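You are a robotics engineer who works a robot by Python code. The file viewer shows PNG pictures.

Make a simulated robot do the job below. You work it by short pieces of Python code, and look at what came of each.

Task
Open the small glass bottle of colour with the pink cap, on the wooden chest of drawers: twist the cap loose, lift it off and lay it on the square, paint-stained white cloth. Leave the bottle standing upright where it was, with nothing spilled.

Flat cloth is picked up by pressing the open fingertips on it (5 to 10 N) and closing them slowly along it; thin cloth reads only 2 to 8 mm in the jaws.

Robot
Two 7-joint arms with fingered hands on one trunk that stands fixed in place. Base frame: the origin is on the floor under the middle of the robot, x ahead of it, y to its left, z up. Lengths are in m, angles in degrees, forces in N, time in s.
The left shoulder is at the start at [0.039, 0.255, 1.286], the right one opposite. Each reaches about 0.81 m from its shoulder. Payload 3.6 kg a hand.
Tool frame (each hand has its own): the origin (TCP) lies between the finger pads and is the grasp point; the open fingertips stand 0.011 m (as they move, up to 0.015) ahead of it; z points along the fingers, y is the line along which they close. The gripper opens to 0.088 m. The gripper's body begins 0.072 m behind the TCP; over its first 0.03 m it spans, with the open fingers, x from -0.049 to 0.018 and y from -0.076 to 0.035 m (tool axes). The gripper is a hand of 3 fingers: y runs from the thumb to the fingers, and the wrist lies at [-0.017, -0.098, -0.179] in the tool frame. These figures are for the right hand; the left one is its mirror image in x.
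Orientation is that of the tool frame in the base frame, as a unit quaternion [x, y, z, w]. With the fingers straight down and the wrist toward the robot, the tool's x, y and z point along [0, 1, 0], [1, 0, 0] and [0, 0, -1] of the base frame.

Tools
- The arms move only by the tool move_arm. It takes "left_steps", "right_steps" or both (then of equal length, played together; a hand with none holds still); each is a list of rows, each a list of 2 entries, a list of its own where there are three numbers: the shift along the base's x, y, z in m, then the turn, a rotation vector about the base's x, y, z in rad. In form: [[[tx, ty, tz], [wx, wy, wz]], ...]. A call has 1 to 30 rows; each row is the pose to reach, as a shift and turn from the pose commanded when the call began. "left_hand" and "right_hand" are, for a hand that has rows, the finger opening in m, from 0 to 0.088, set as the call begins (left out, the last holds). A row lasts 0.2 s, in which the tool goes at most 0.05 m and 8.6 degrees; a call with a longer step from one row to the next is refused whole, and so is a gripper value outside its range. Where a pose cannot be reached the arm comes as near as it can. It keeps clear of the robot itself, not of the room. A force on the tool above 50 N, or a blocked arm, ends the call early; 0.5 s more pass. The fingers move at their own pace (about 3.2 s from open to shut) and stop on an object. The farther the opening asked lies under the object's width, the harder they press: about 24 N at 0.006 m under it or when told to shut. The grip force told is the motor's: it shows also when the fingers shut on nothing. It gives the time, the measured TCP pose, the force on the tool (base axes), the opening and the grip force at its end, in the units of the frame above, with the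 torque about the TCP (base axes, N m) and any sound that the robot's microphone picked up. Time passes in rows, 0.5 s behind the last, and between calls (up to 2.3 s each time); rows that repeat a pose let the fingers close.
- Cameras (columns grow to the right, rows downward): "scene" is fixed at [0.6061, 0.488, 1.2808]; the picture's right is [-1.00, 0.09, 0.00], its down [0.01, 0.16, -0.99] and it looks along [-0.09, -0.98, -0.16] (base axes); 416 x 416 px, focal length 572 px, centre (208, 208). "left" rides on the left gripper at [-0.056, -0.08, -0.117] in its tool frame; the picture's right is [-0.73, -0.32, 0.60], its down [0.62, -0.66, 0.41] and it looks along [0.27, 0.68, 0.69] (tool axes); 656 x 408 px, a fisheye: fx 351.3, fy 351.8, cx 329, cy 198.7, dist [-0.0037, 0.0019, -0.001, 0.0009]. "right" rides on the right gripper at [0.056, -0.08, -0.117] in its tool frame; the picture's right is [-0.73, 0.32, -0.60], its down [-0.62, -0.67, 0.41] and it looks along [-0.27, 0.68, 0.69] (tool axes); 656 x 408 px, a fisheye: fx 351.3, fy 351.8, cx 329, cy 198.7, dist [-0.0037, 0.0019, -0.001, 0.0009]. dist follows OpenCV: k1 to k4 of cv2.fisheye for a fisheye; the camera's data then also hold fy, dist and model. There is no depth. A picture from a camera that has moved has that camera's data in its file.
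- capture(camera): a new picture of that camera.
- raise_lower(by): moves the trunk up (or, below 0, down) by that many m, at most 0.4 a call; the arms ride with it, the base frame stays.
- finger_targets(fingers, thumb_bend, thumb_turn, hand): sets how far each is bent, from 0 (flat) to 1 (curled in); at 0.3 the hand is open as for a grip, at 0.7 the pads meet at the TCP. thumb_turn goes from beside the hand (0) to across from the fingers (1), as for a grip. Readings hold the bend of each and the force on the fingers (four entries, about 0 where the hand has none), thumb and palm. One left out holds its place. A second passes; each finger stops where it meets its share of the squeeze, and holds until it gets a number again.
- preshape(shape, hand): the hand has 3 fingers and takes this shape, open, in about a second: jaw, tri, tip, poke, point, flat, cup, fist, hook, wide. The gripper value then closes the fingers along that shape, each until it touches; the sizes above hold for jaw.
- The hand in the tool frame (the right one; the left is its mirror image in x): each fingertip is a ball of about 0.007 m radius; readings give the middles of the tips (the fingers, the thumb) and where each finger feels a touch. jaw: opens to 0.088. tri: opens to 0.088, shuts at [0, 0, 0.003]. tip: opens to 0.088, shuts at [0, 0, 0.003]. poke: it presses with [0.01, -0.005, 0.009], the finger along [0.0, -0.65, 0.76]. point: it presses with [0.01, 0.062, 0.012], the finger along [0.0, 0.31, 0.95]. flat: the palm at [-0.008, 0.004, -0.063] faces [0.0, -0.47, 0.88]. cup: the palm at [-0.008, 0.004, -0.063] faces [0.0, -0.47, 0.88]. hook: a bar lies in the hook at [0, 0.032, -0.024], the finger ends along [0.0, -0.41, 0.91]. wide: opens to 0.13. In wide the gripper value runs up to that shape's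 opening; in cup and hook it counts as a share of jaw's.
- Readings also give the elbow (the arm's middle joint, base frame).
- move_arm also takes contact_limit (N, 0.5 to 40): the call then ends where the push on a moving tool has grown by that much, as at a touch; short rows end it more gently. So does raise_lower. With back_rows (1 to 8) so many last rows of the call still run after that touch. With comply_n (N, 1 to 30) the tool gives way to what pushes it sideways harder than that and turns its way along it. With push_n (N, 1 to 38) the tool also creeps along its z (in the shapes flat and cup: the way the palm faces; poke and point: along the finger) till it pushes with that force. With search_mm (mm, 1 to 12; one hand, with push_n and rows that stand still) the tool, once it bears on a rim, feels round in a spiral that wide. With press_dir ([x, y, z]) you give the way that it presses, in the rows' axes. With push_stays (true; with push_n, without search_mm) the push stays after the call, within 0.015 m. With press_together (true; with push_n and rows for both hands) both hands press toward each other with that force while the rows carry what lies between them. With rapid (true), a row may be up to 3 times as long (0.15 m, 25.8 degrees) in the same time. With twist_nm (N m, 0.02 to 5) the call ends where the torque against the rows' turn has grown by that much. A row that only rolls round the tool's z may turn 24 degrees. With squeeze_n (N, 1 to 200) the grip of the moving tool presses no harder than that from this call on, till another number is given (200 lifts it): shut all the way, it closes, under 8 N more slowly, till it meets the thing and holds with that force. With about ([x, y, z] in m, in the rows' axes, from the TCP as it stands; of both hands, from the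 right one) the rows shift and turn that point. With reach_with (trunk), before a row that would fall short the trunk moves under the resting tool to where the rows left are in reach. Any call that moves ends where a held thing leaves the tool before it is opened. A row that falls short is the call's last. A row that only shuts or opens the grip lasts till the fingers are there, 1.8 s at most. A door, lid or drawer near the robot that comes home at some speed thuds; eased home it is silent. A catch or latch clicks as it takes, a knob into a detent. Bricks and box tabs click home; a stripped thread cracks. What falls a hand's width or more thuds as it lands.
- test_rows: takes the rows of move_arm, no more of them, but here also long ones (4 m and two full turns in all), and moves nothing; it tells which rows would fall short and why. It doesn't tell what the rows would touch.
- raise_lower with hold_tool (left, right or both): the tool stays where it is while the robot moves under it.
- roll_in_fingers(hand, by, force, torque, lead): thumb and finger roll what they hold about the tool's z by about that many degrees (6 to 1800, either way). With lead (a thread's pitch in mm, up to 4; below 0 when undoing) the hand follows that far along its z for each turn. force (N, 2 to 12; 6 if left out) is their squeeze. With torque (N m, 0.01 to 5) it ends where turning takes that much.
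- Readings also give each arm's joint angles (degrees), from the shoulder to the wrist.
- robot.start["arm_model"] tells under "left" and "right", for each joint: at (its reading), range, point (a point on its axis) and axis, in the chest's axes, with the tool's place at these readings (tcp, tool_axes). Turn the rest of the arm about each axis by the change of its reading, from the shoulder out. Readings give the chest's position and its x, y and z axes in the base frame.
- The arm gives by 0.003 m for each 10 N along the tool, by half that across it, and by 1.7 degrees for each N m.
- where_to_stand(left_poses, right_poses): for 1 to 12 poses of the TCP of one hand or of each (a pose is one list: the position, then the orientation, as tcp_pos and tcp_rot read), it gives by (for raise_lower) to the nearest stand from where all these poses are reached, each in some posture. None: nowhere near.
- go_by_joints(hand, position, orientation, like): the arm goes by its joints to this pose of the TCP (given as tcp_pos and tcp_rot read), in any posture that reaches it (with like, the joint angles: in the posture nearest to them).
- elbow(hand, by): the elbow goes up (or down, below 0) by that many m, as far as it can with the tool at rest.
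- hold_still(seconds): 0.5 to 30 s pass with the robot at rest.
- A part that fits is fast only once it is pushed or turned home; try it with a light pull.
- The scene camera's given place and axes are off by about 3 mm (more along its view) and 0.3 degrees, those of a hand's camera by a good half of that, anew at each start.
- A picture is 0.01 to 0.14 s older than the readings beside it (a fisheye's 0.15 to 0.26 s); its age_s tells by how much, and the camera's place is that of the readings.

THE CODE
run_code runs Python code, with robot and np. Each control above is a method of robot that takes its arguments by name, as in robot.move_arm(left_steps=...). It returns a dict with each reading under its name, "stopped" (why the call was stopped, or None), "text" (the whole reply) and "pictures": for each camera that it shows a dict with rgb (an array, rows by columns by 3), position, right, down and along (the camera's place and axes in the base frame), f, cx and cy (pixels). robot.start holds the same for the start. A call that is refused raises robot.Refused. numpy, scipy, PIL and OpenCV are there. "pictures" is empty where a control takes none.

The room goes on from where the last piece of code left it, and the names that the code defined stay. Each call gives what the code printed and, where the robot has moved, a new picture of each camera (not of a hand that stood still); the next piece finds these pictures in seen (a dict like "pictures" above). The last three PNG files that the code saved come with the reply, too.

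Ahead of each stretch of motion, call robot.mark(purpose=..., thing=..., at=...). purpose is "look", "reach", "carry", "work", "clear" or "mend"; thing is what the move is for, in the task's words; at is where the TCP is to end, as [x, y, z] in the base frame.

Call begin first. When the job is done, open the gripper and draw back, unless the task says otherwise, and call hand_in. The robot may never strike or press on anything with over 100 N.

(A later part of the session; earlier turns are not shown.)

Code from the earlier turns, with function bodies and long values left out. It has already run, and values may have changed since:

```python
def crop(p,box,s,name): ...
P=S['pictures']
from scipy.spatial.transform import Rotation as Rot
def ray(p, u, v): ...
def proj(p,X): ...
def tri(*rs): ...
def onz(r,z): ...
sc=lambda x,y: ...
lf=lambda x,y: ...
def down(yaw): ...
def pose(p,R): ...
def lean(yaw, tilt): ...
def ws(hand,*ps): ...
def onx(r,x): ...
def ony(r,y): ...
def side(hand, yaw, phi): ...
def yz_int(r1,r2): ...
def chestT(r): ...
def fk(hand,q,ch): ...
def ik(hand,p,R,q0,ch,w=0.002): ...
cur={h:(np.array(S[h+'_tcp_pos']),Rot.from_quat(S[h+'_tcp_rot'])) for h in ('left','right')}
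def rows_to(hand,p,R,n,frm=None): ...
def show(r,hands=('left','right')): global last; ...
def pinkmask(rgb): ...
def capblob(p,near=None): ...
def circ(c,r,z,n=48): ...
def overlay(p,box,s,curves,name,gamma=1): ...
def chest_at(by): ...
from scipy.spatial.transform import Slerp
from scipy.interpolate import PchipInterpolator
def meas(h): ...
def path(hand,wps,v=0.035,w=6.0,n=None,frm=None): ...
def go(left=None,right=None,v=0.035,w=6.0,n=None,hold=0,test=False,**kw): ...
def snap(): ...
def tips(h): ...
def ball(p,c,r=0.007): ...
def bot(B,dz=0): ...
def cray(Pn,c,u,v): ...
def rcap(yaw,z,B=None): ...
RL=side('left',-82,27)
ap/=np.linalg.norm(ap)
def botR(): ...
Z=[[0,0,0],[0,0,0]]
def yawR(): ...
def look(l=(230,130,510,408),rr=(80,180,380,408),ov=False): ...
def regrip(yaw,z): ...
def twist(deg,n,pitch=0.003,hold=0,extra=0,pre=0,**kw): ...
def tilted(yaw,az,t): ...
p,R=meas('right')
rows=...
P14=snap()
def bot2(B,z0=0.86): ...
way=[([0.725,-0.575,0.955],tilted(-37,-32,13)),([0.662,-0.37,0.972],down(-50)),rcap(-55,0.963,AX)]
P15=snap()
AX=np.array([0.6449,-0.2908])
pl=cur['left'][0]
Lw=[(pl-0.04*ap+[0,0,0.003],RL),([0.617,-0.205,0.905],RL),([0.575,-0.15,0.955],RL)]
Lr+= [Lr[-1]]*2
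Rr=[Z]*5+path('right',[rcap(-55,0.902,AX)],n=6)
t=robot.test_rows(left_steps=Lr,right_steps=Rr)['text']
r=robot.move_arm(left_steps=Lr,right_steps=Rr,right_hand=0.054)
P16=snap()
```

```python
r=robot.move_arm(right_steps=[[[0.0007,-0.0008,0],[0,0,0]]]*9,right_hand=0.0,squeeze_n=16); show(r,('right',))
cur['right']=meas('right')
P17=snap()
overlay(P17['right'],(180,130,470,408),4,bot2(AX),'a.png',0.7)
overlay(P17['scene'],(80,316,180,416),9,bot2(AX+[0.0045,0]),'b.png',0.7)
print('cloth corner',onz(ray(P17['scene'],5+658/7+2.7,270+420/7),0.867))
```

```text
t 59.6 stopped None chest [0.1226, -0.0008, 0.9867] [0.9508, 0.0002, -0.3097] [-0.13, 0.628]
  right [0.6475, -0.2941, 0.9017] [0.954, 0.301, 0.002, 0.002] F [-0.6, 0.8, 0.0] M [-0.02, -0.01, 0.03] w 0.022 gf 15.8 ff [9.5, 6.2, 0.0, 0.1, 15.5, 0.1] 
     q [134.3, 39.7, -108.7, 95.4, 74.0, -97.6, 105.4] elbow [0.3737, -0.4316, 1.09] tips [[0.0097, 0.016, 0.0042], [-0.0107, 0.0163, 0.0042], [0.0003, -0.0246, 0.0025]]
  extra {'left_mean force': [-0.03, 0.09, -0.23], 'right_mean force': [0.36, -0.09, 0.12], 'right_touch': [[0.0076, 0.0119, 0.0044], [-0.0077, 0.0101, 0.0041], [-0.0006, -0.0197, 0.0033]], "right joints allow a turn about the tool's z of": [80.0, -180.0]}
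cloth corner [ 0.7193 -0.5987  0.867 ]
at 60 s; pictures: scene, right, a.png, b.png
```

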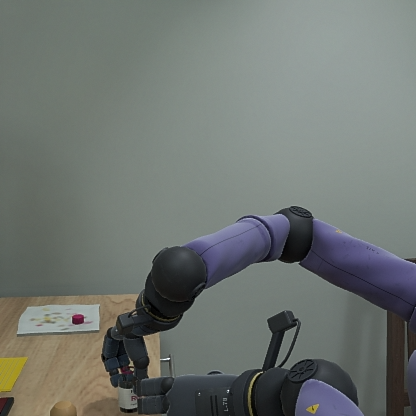

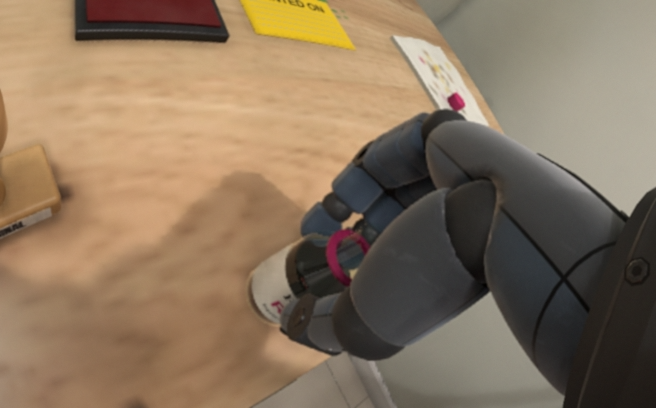

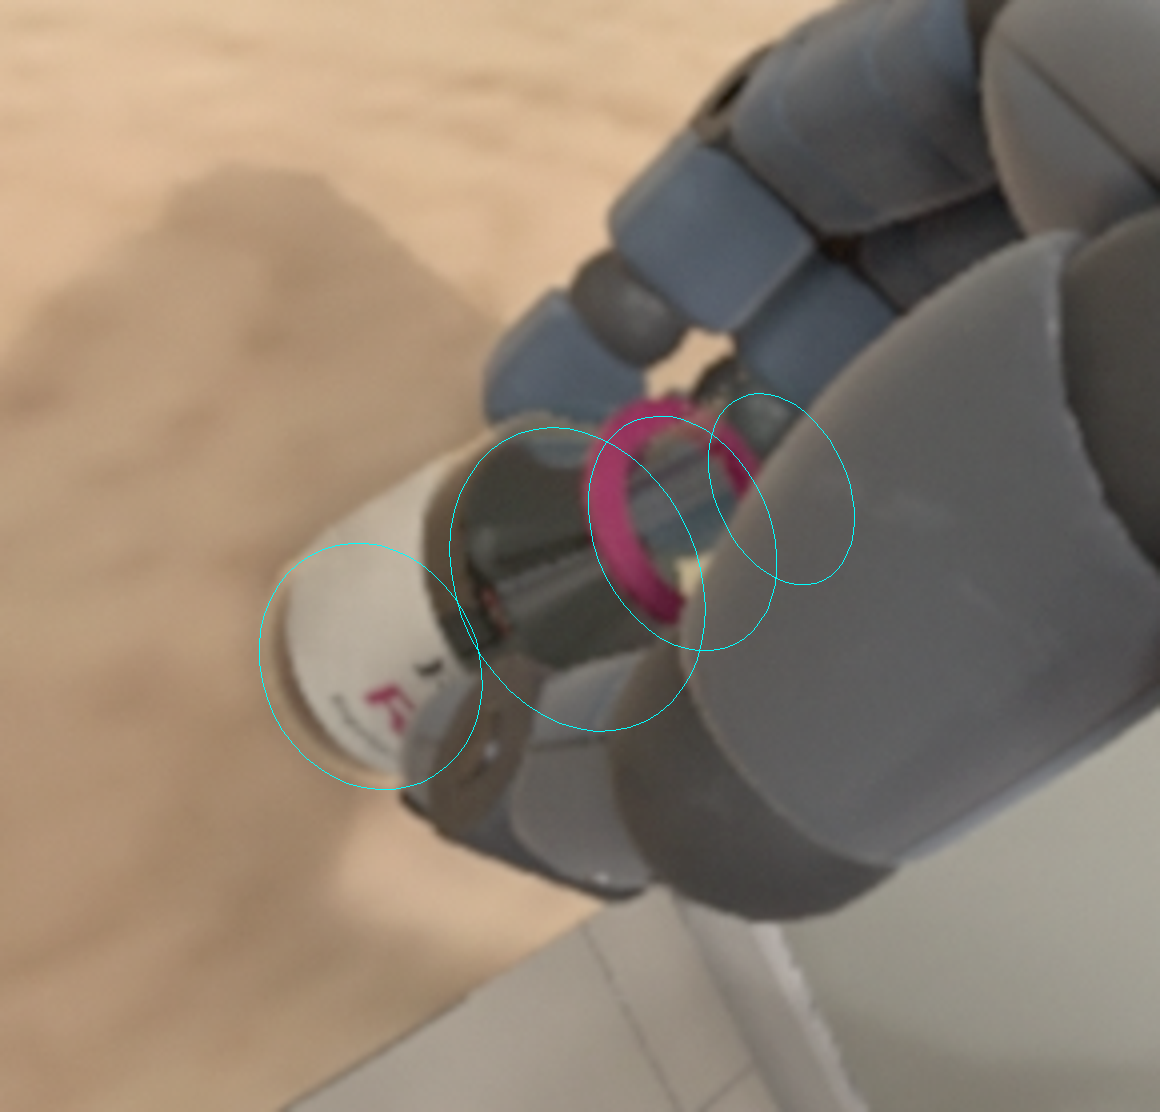

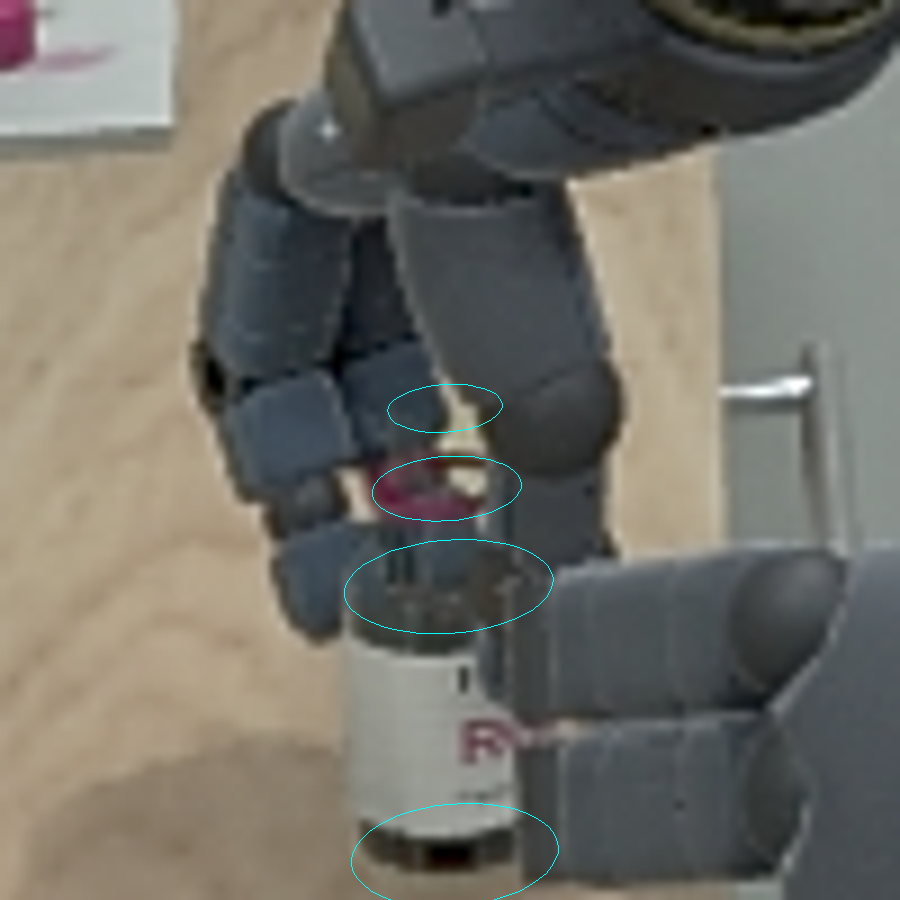

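```python
CO=np.array([0,-0.0032,0]); BT=np.array([0.694,-0.6135])
p,R=cur['right']
robot.mark(purpose='carry',thing='open glass bottle, back to where it stood',at=rcap(-30,0.902,BT)[0].tolist())
way=[(p+[0.001,-0.006,0.018],R),([0.668,-0.45,0.932],down(-43)),(rcap(-30,0.924,BT)[0]+[-0.003,0.012,0],down(-31)),rcap(-30,0.909,BT)]
# give the lift and the last descent more time than their length alone would
ps=np.array([p]+[np.array(a,float) for a,_ in way]); T=np.array([0,3,10,17,20.]); f=PchipInterpolator(T,ps); sl=Slerp(T,Rot.concatenate([R]+[b for _,b in way]))
rows=[[(f(i)-p).tolist(),(sl(i)*R.inv()).as_rotvec().tolist()] for i in range(1,21)]
t=robot.test_rows(right_steps=rows)['text'];print(t); assert t.startswith('every')
r=robot.move_arm(right_steps=rows); show(r,('right',)); cur['right']=meas('right')
assert r['stopped'] is None and r['right_grip_force']>8
P18=snap()
overlay(P18['right'],(180,130,470,408),4,bot2(BT,0.867),'a.png',0.7)
overlay(P18['scene'],(60,260,160,350),10,bot2(BT+[0.0053,0],0.868),'b.png',0.7)
overlay(P18['left'],(520,170,640,290),8,bot2(BT,0.868),'c.png',0.7)
```

```text
every row is in reach
right fingertips at the last pose, as now bent (base frame): [[0.715, -0.616, 0.906], [0.705, -0.633, 0.906], [0.674, -0.604, 0.907]]
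t 64.7 stopped None chest [0.1224, -0.0021, 0.9877] [0.9512, 0.0005, -0.3085] [-0.13, 0.628]
  right [0.695, -0.6167, 0.9097] [0.868, 0.497, 0.001, -0.002] F [-0.7, -0.2, -1.3] M [-0.01, 0.01, -0.02] w 0.021 gf 16.0 ff [10.7, 6.5, 0.0, 0.0, 16.9, 0.0] 
     q [129.0, 55.8, -107.5, 46.0, 85.5, -63.5, 21.6] elbow [0.3232, -0.4972, 1.0453] tips [[0.0097, 0.016, 0.0042], [-0.0107, 0.0163, 0.0042], [-0.0005, -0.0248, 0.0017]]
  extra {'right_touch': [[0.0068, 0.0127, 0.0033], [-0.0085, 0.0111, 0.0042], [-0.0004, -0.0206, 0.0034]], "right joints allow a turn about the tool's z of": [50.0, -20.0]}
at 65 s; pictures: scene, right, a.png, b.png, c.png
```

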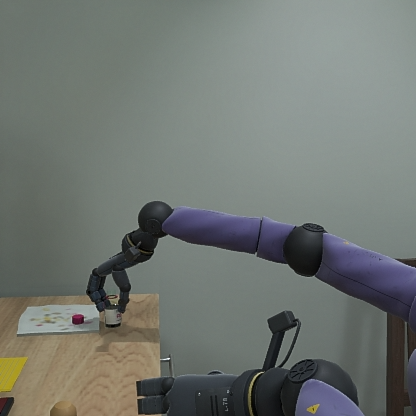

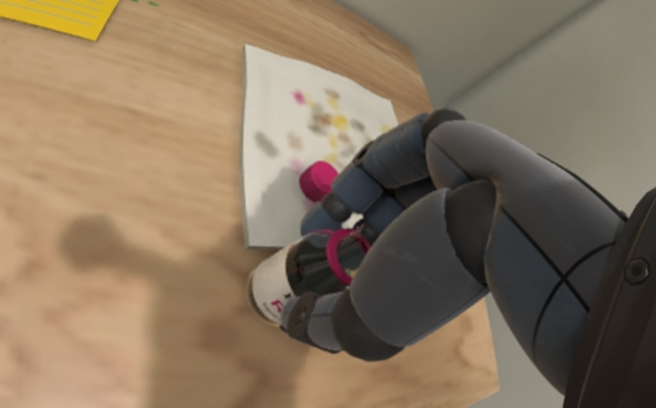

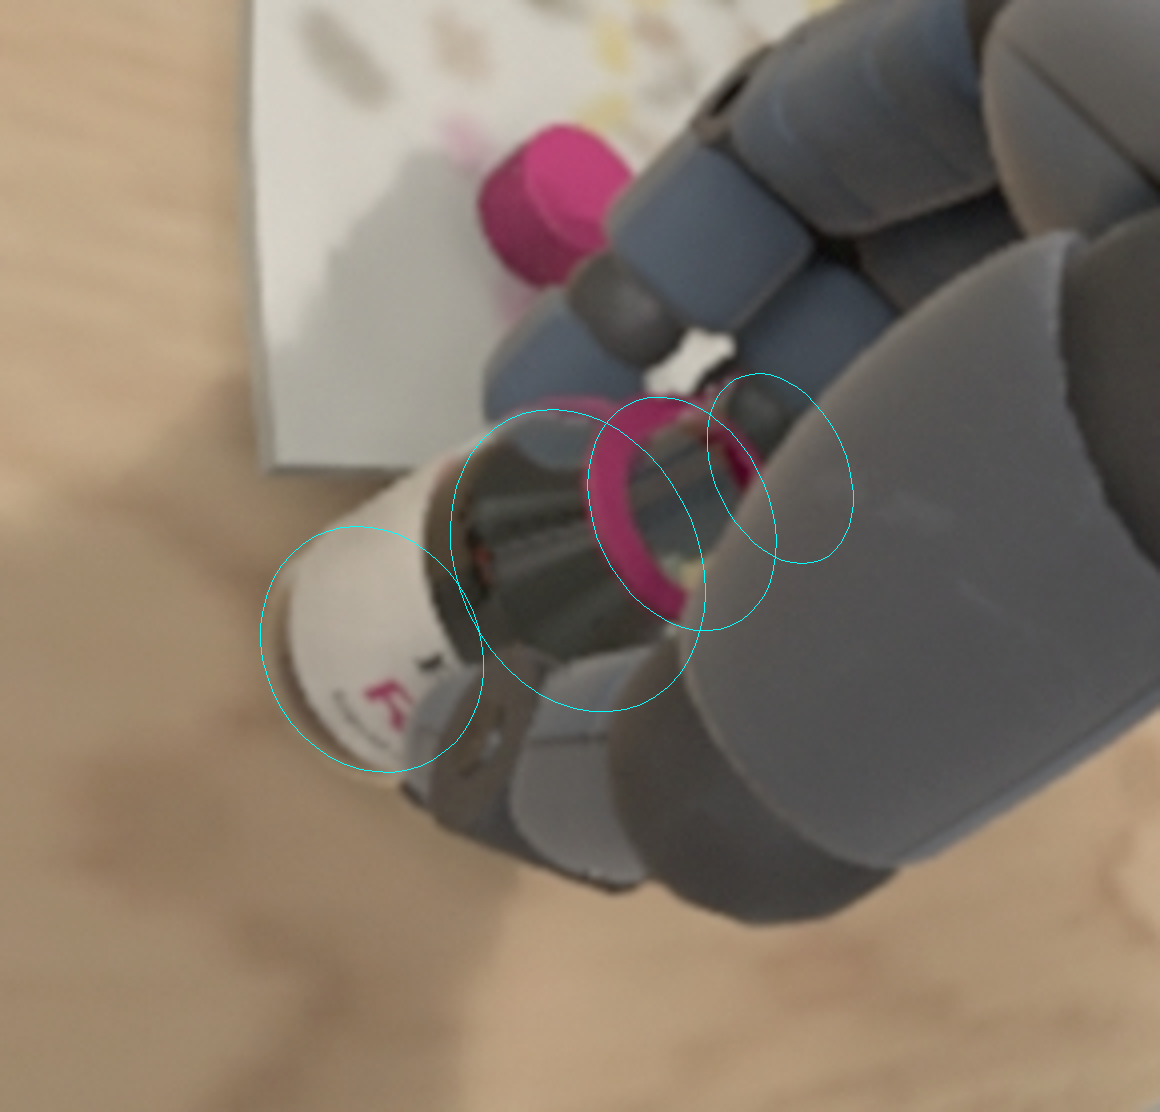

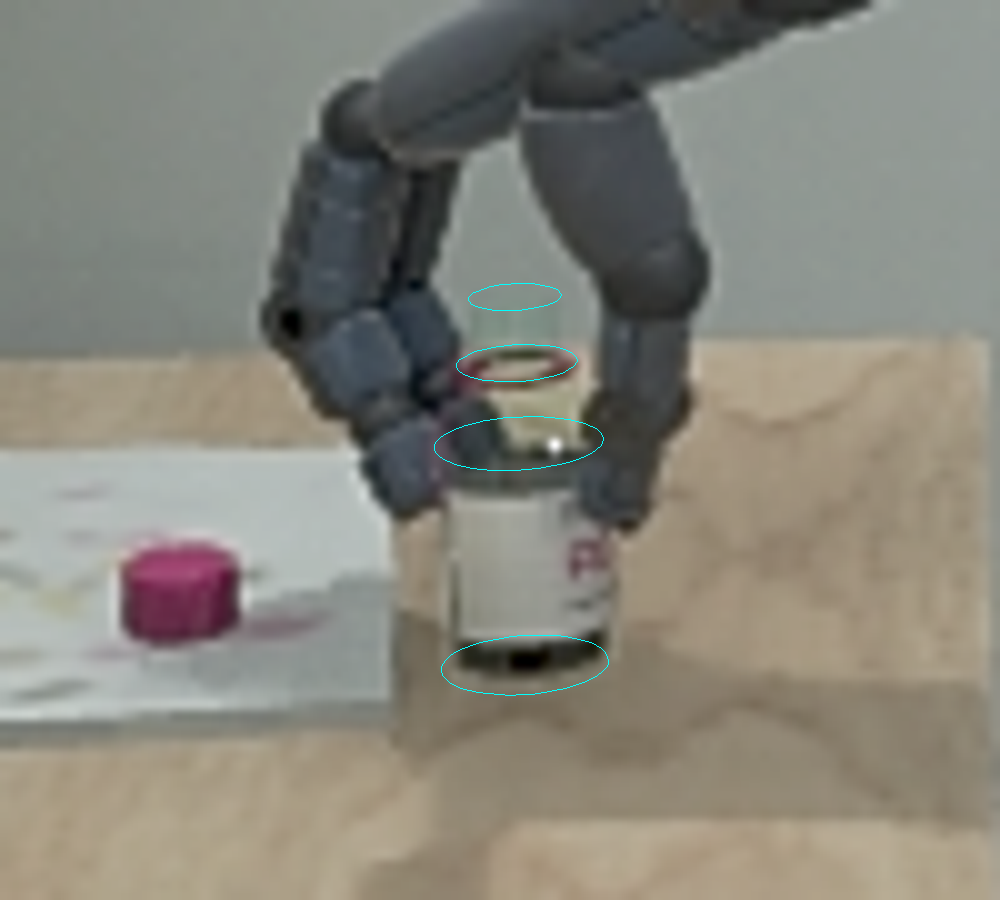

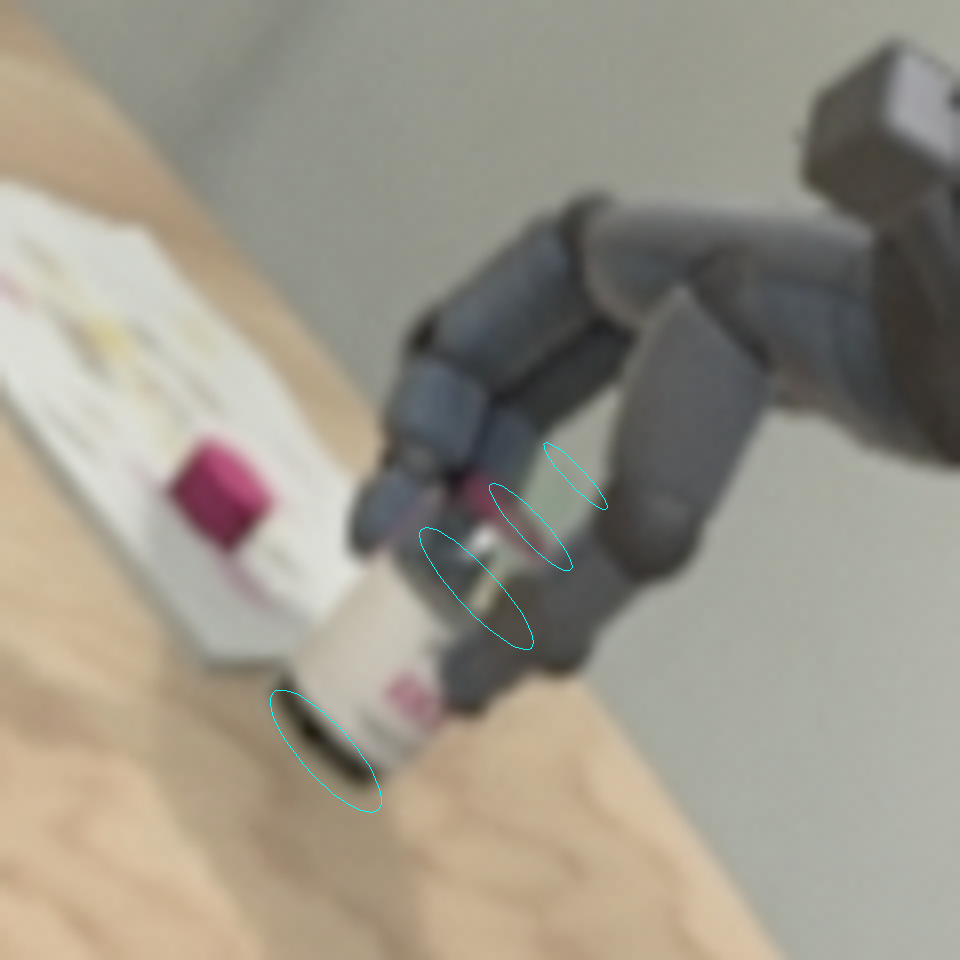

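```python
p,R=cur['right']
r=go(right=[(p+[0.0007,0.0008,-0.0115],R)],n=6,contact_limit=3)
```

```text
t 66.6 stopped stopped in row 6 (right hand): the force on the tool changed by as much as was asked; the commanded pose now lies on the row's line, as far along as the tool got chest [0.1224, -0.0019, 0.9876] [0.9512, 0.0004, -0.3085] [-0.131, 0.627]
  right [0.6959, -0.6155, 0.9017] [0.868, 0.497, 0.002, -0.001] F [0.5, -1.0, 1.3] M [-0.03, 0.0, -0.02] w 0.0214 gf 15.7 ff [10.9, 6.6, 0.1, 0.0, 16.7, 0.1] 
     q [128.1, 56.2, -107.2, 46.8, 85.1, -62.7, 22.2] elbow [0.3234, -0.5005, 1.0438] tips [[0.0097, 0.016, 0.0042], [-0.0107, 0.0163, 0.0042], [-0.0005, -0.0248, 0.0017]]
  extra {'right_touch': [[0.0071, 0.0117, 0.0048], [-0.008, 0.011, 0.0047], [0.0004, -0.02, 0.0028]], "right joints allow a turn about the tool's z of": [50.0, -30.0], 'stopped in row 6 (right hand)': "the force on the tool changed by as much as was asked; the commanded pose now lies on the row's line, as far along as the tool got"}
at 67 s; pictures: scene, right
```

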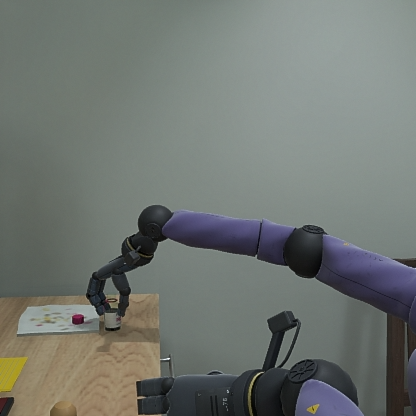

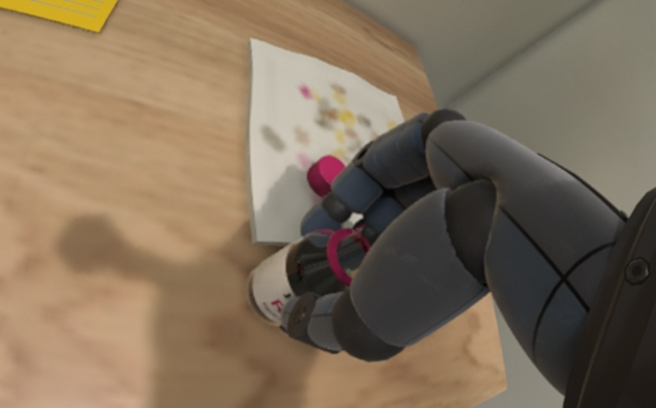

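```python
robot.mark(purpose='clear',thing='open glass bottle',at=[0.585,-0.545,1.01])
r=robot.move_arm(right_steps=[Z],right_hand=0.064); show(r,('right',))
assert max(r['right_finger forces'])<0.6 and r['right_grip_width']>0.045
p,R=cur['right']=meas('right')
r=go(right=[(p+[-0.002,0.001,0.03],R),(p+[-0.005,0.003,0.06],R),([0.66,-0.593,0.99],R),([0.585,-0.545,1.01],R)],n=11)
P19=snap()
overlay(P19['right'],(220,50,390,240),6,[],'a.png',0.8)
a=np.concatenate([P['scene']['rgb'][270:416,0:170],P19['scene']['rgb'][270:416,0:170]],1); crop(a,(0,0,340,146),4,'b.png')
overlay(P19['left'],(280,80,656,330),3,[],'c.png',0.8)
```

```text
t 67.8 stopped None chest [0.1224, -0.002, 0.9876] [0.9512, 0.0004, -0.3085] [-0.131, 0.627]
  right [0.6956, -0.6157, 0.9013] [0.868, 0.497, 0.001, -0.002] F [-0.1, -0.3, 0.1] M [0.05, -0.01, 0.02] w 0.0655 gf 0.0 ff [0.0, 0.0, 0.1, 0.0, 0.0, 0.0] 
     q [128.1, 56.3, -107.2, 46.8, 85.1, -62.8, 22.2] elbow [0.326, -0.5013, 1.0426] tips [[0.0102, 0.0401, 0.0035], [-0.0096, 0.0412, 0.0039], [-0.0004, -0.0413, 0.0025]]
  extra {'left_mean force': [0.18, -0.05, -0.06], 'right_mean force': [0.18, -0.07, 0.33], "right joints allow a turn about the tool's z of": [50.0, -30.0]}
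t 70.5 stopped None chest [0.1219, -0.0009, 0.9902] [0.9517, 0.0004, -0.307] [-0.131, 0.627]
  right [0.5852, -0.5426, 1.0104] [0.868, 0.497, 0.002, -0.001] F [0.3, -0.4, 0.1] M [0.0, 0.01, -0.02] w 0.0655 gf 0.1 ff [0.0, 0.0, 0.1, 0.1, 0.0, 0.0] 
     q [149.7, 72.0, -104.8, 85.3, 76.0, -88.1, 39.2] elbow [0.2301, -0.544, 1.0597] tips [[0.0102, 0.0401, 0.0035], [-0.0096, 0.0412, 0.0039], [-0.0004, -0.0413, 0.0025]]
  extra {"right joints allow a turn about the tool's z of": [100.0, -90.0]}
at 70 s; pictures: scene, right, a.png, b.png, c.png
```

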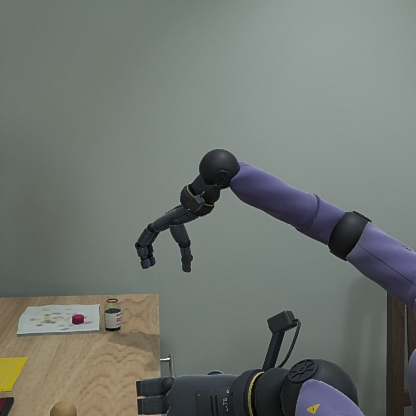

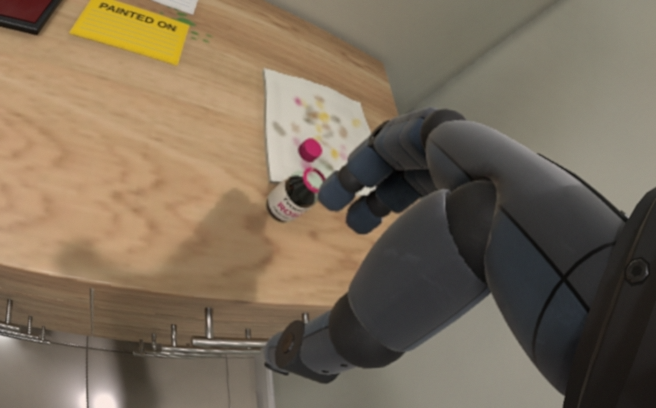

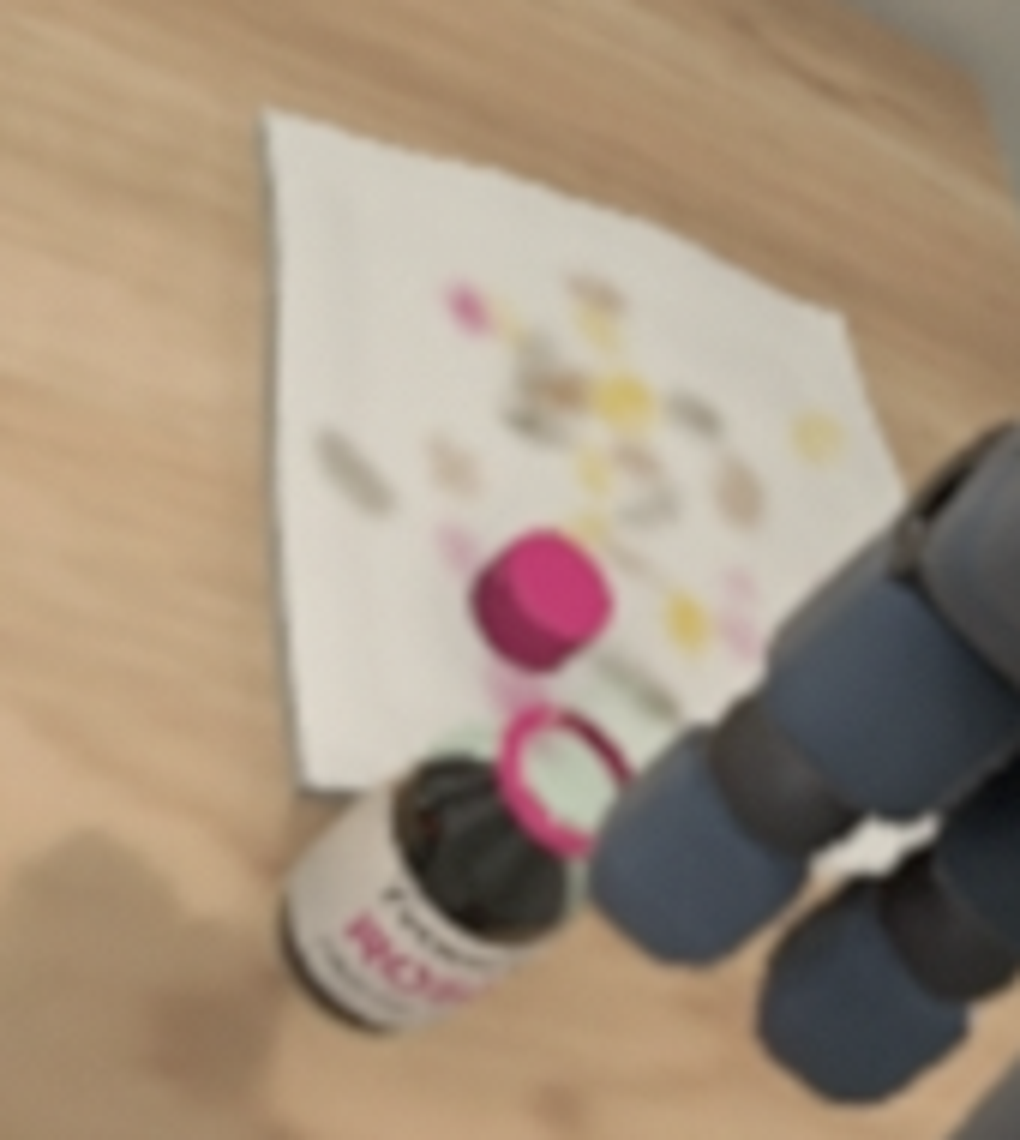

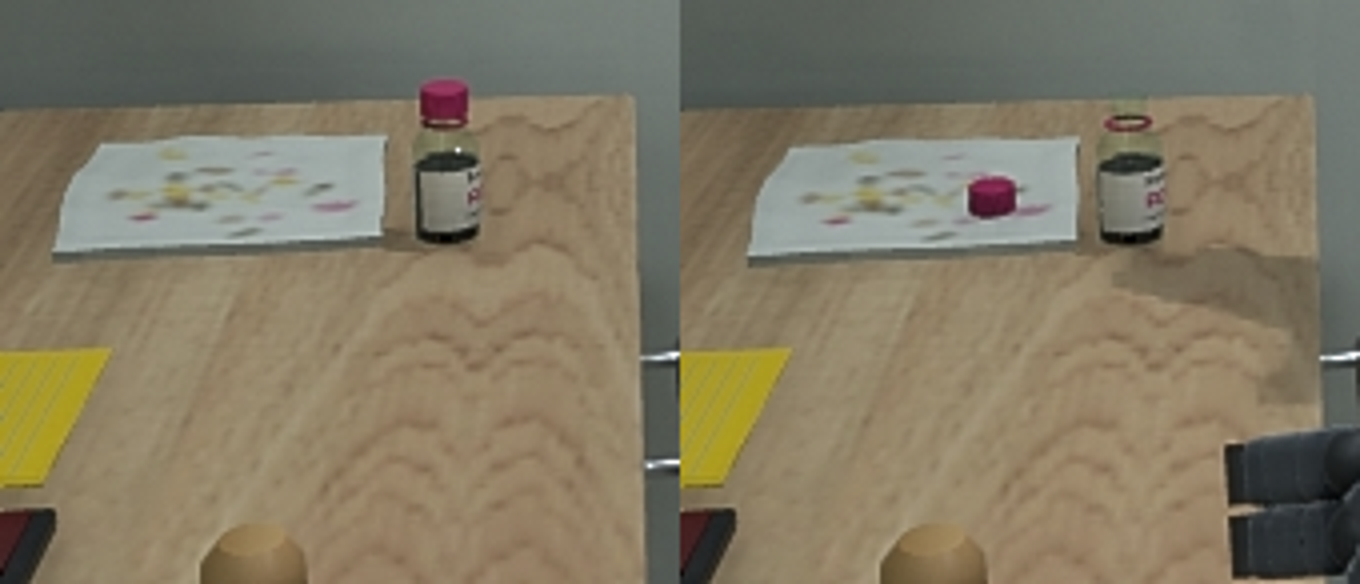

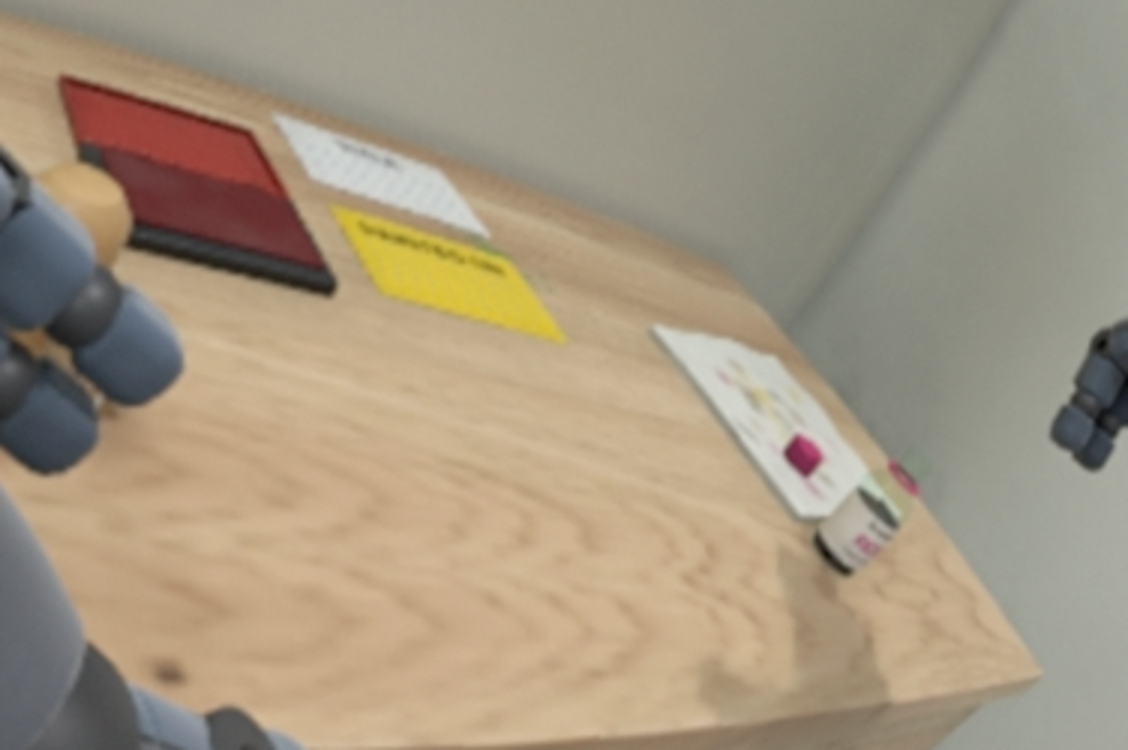

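Request:
hand_in()

```text
Handed in.
```

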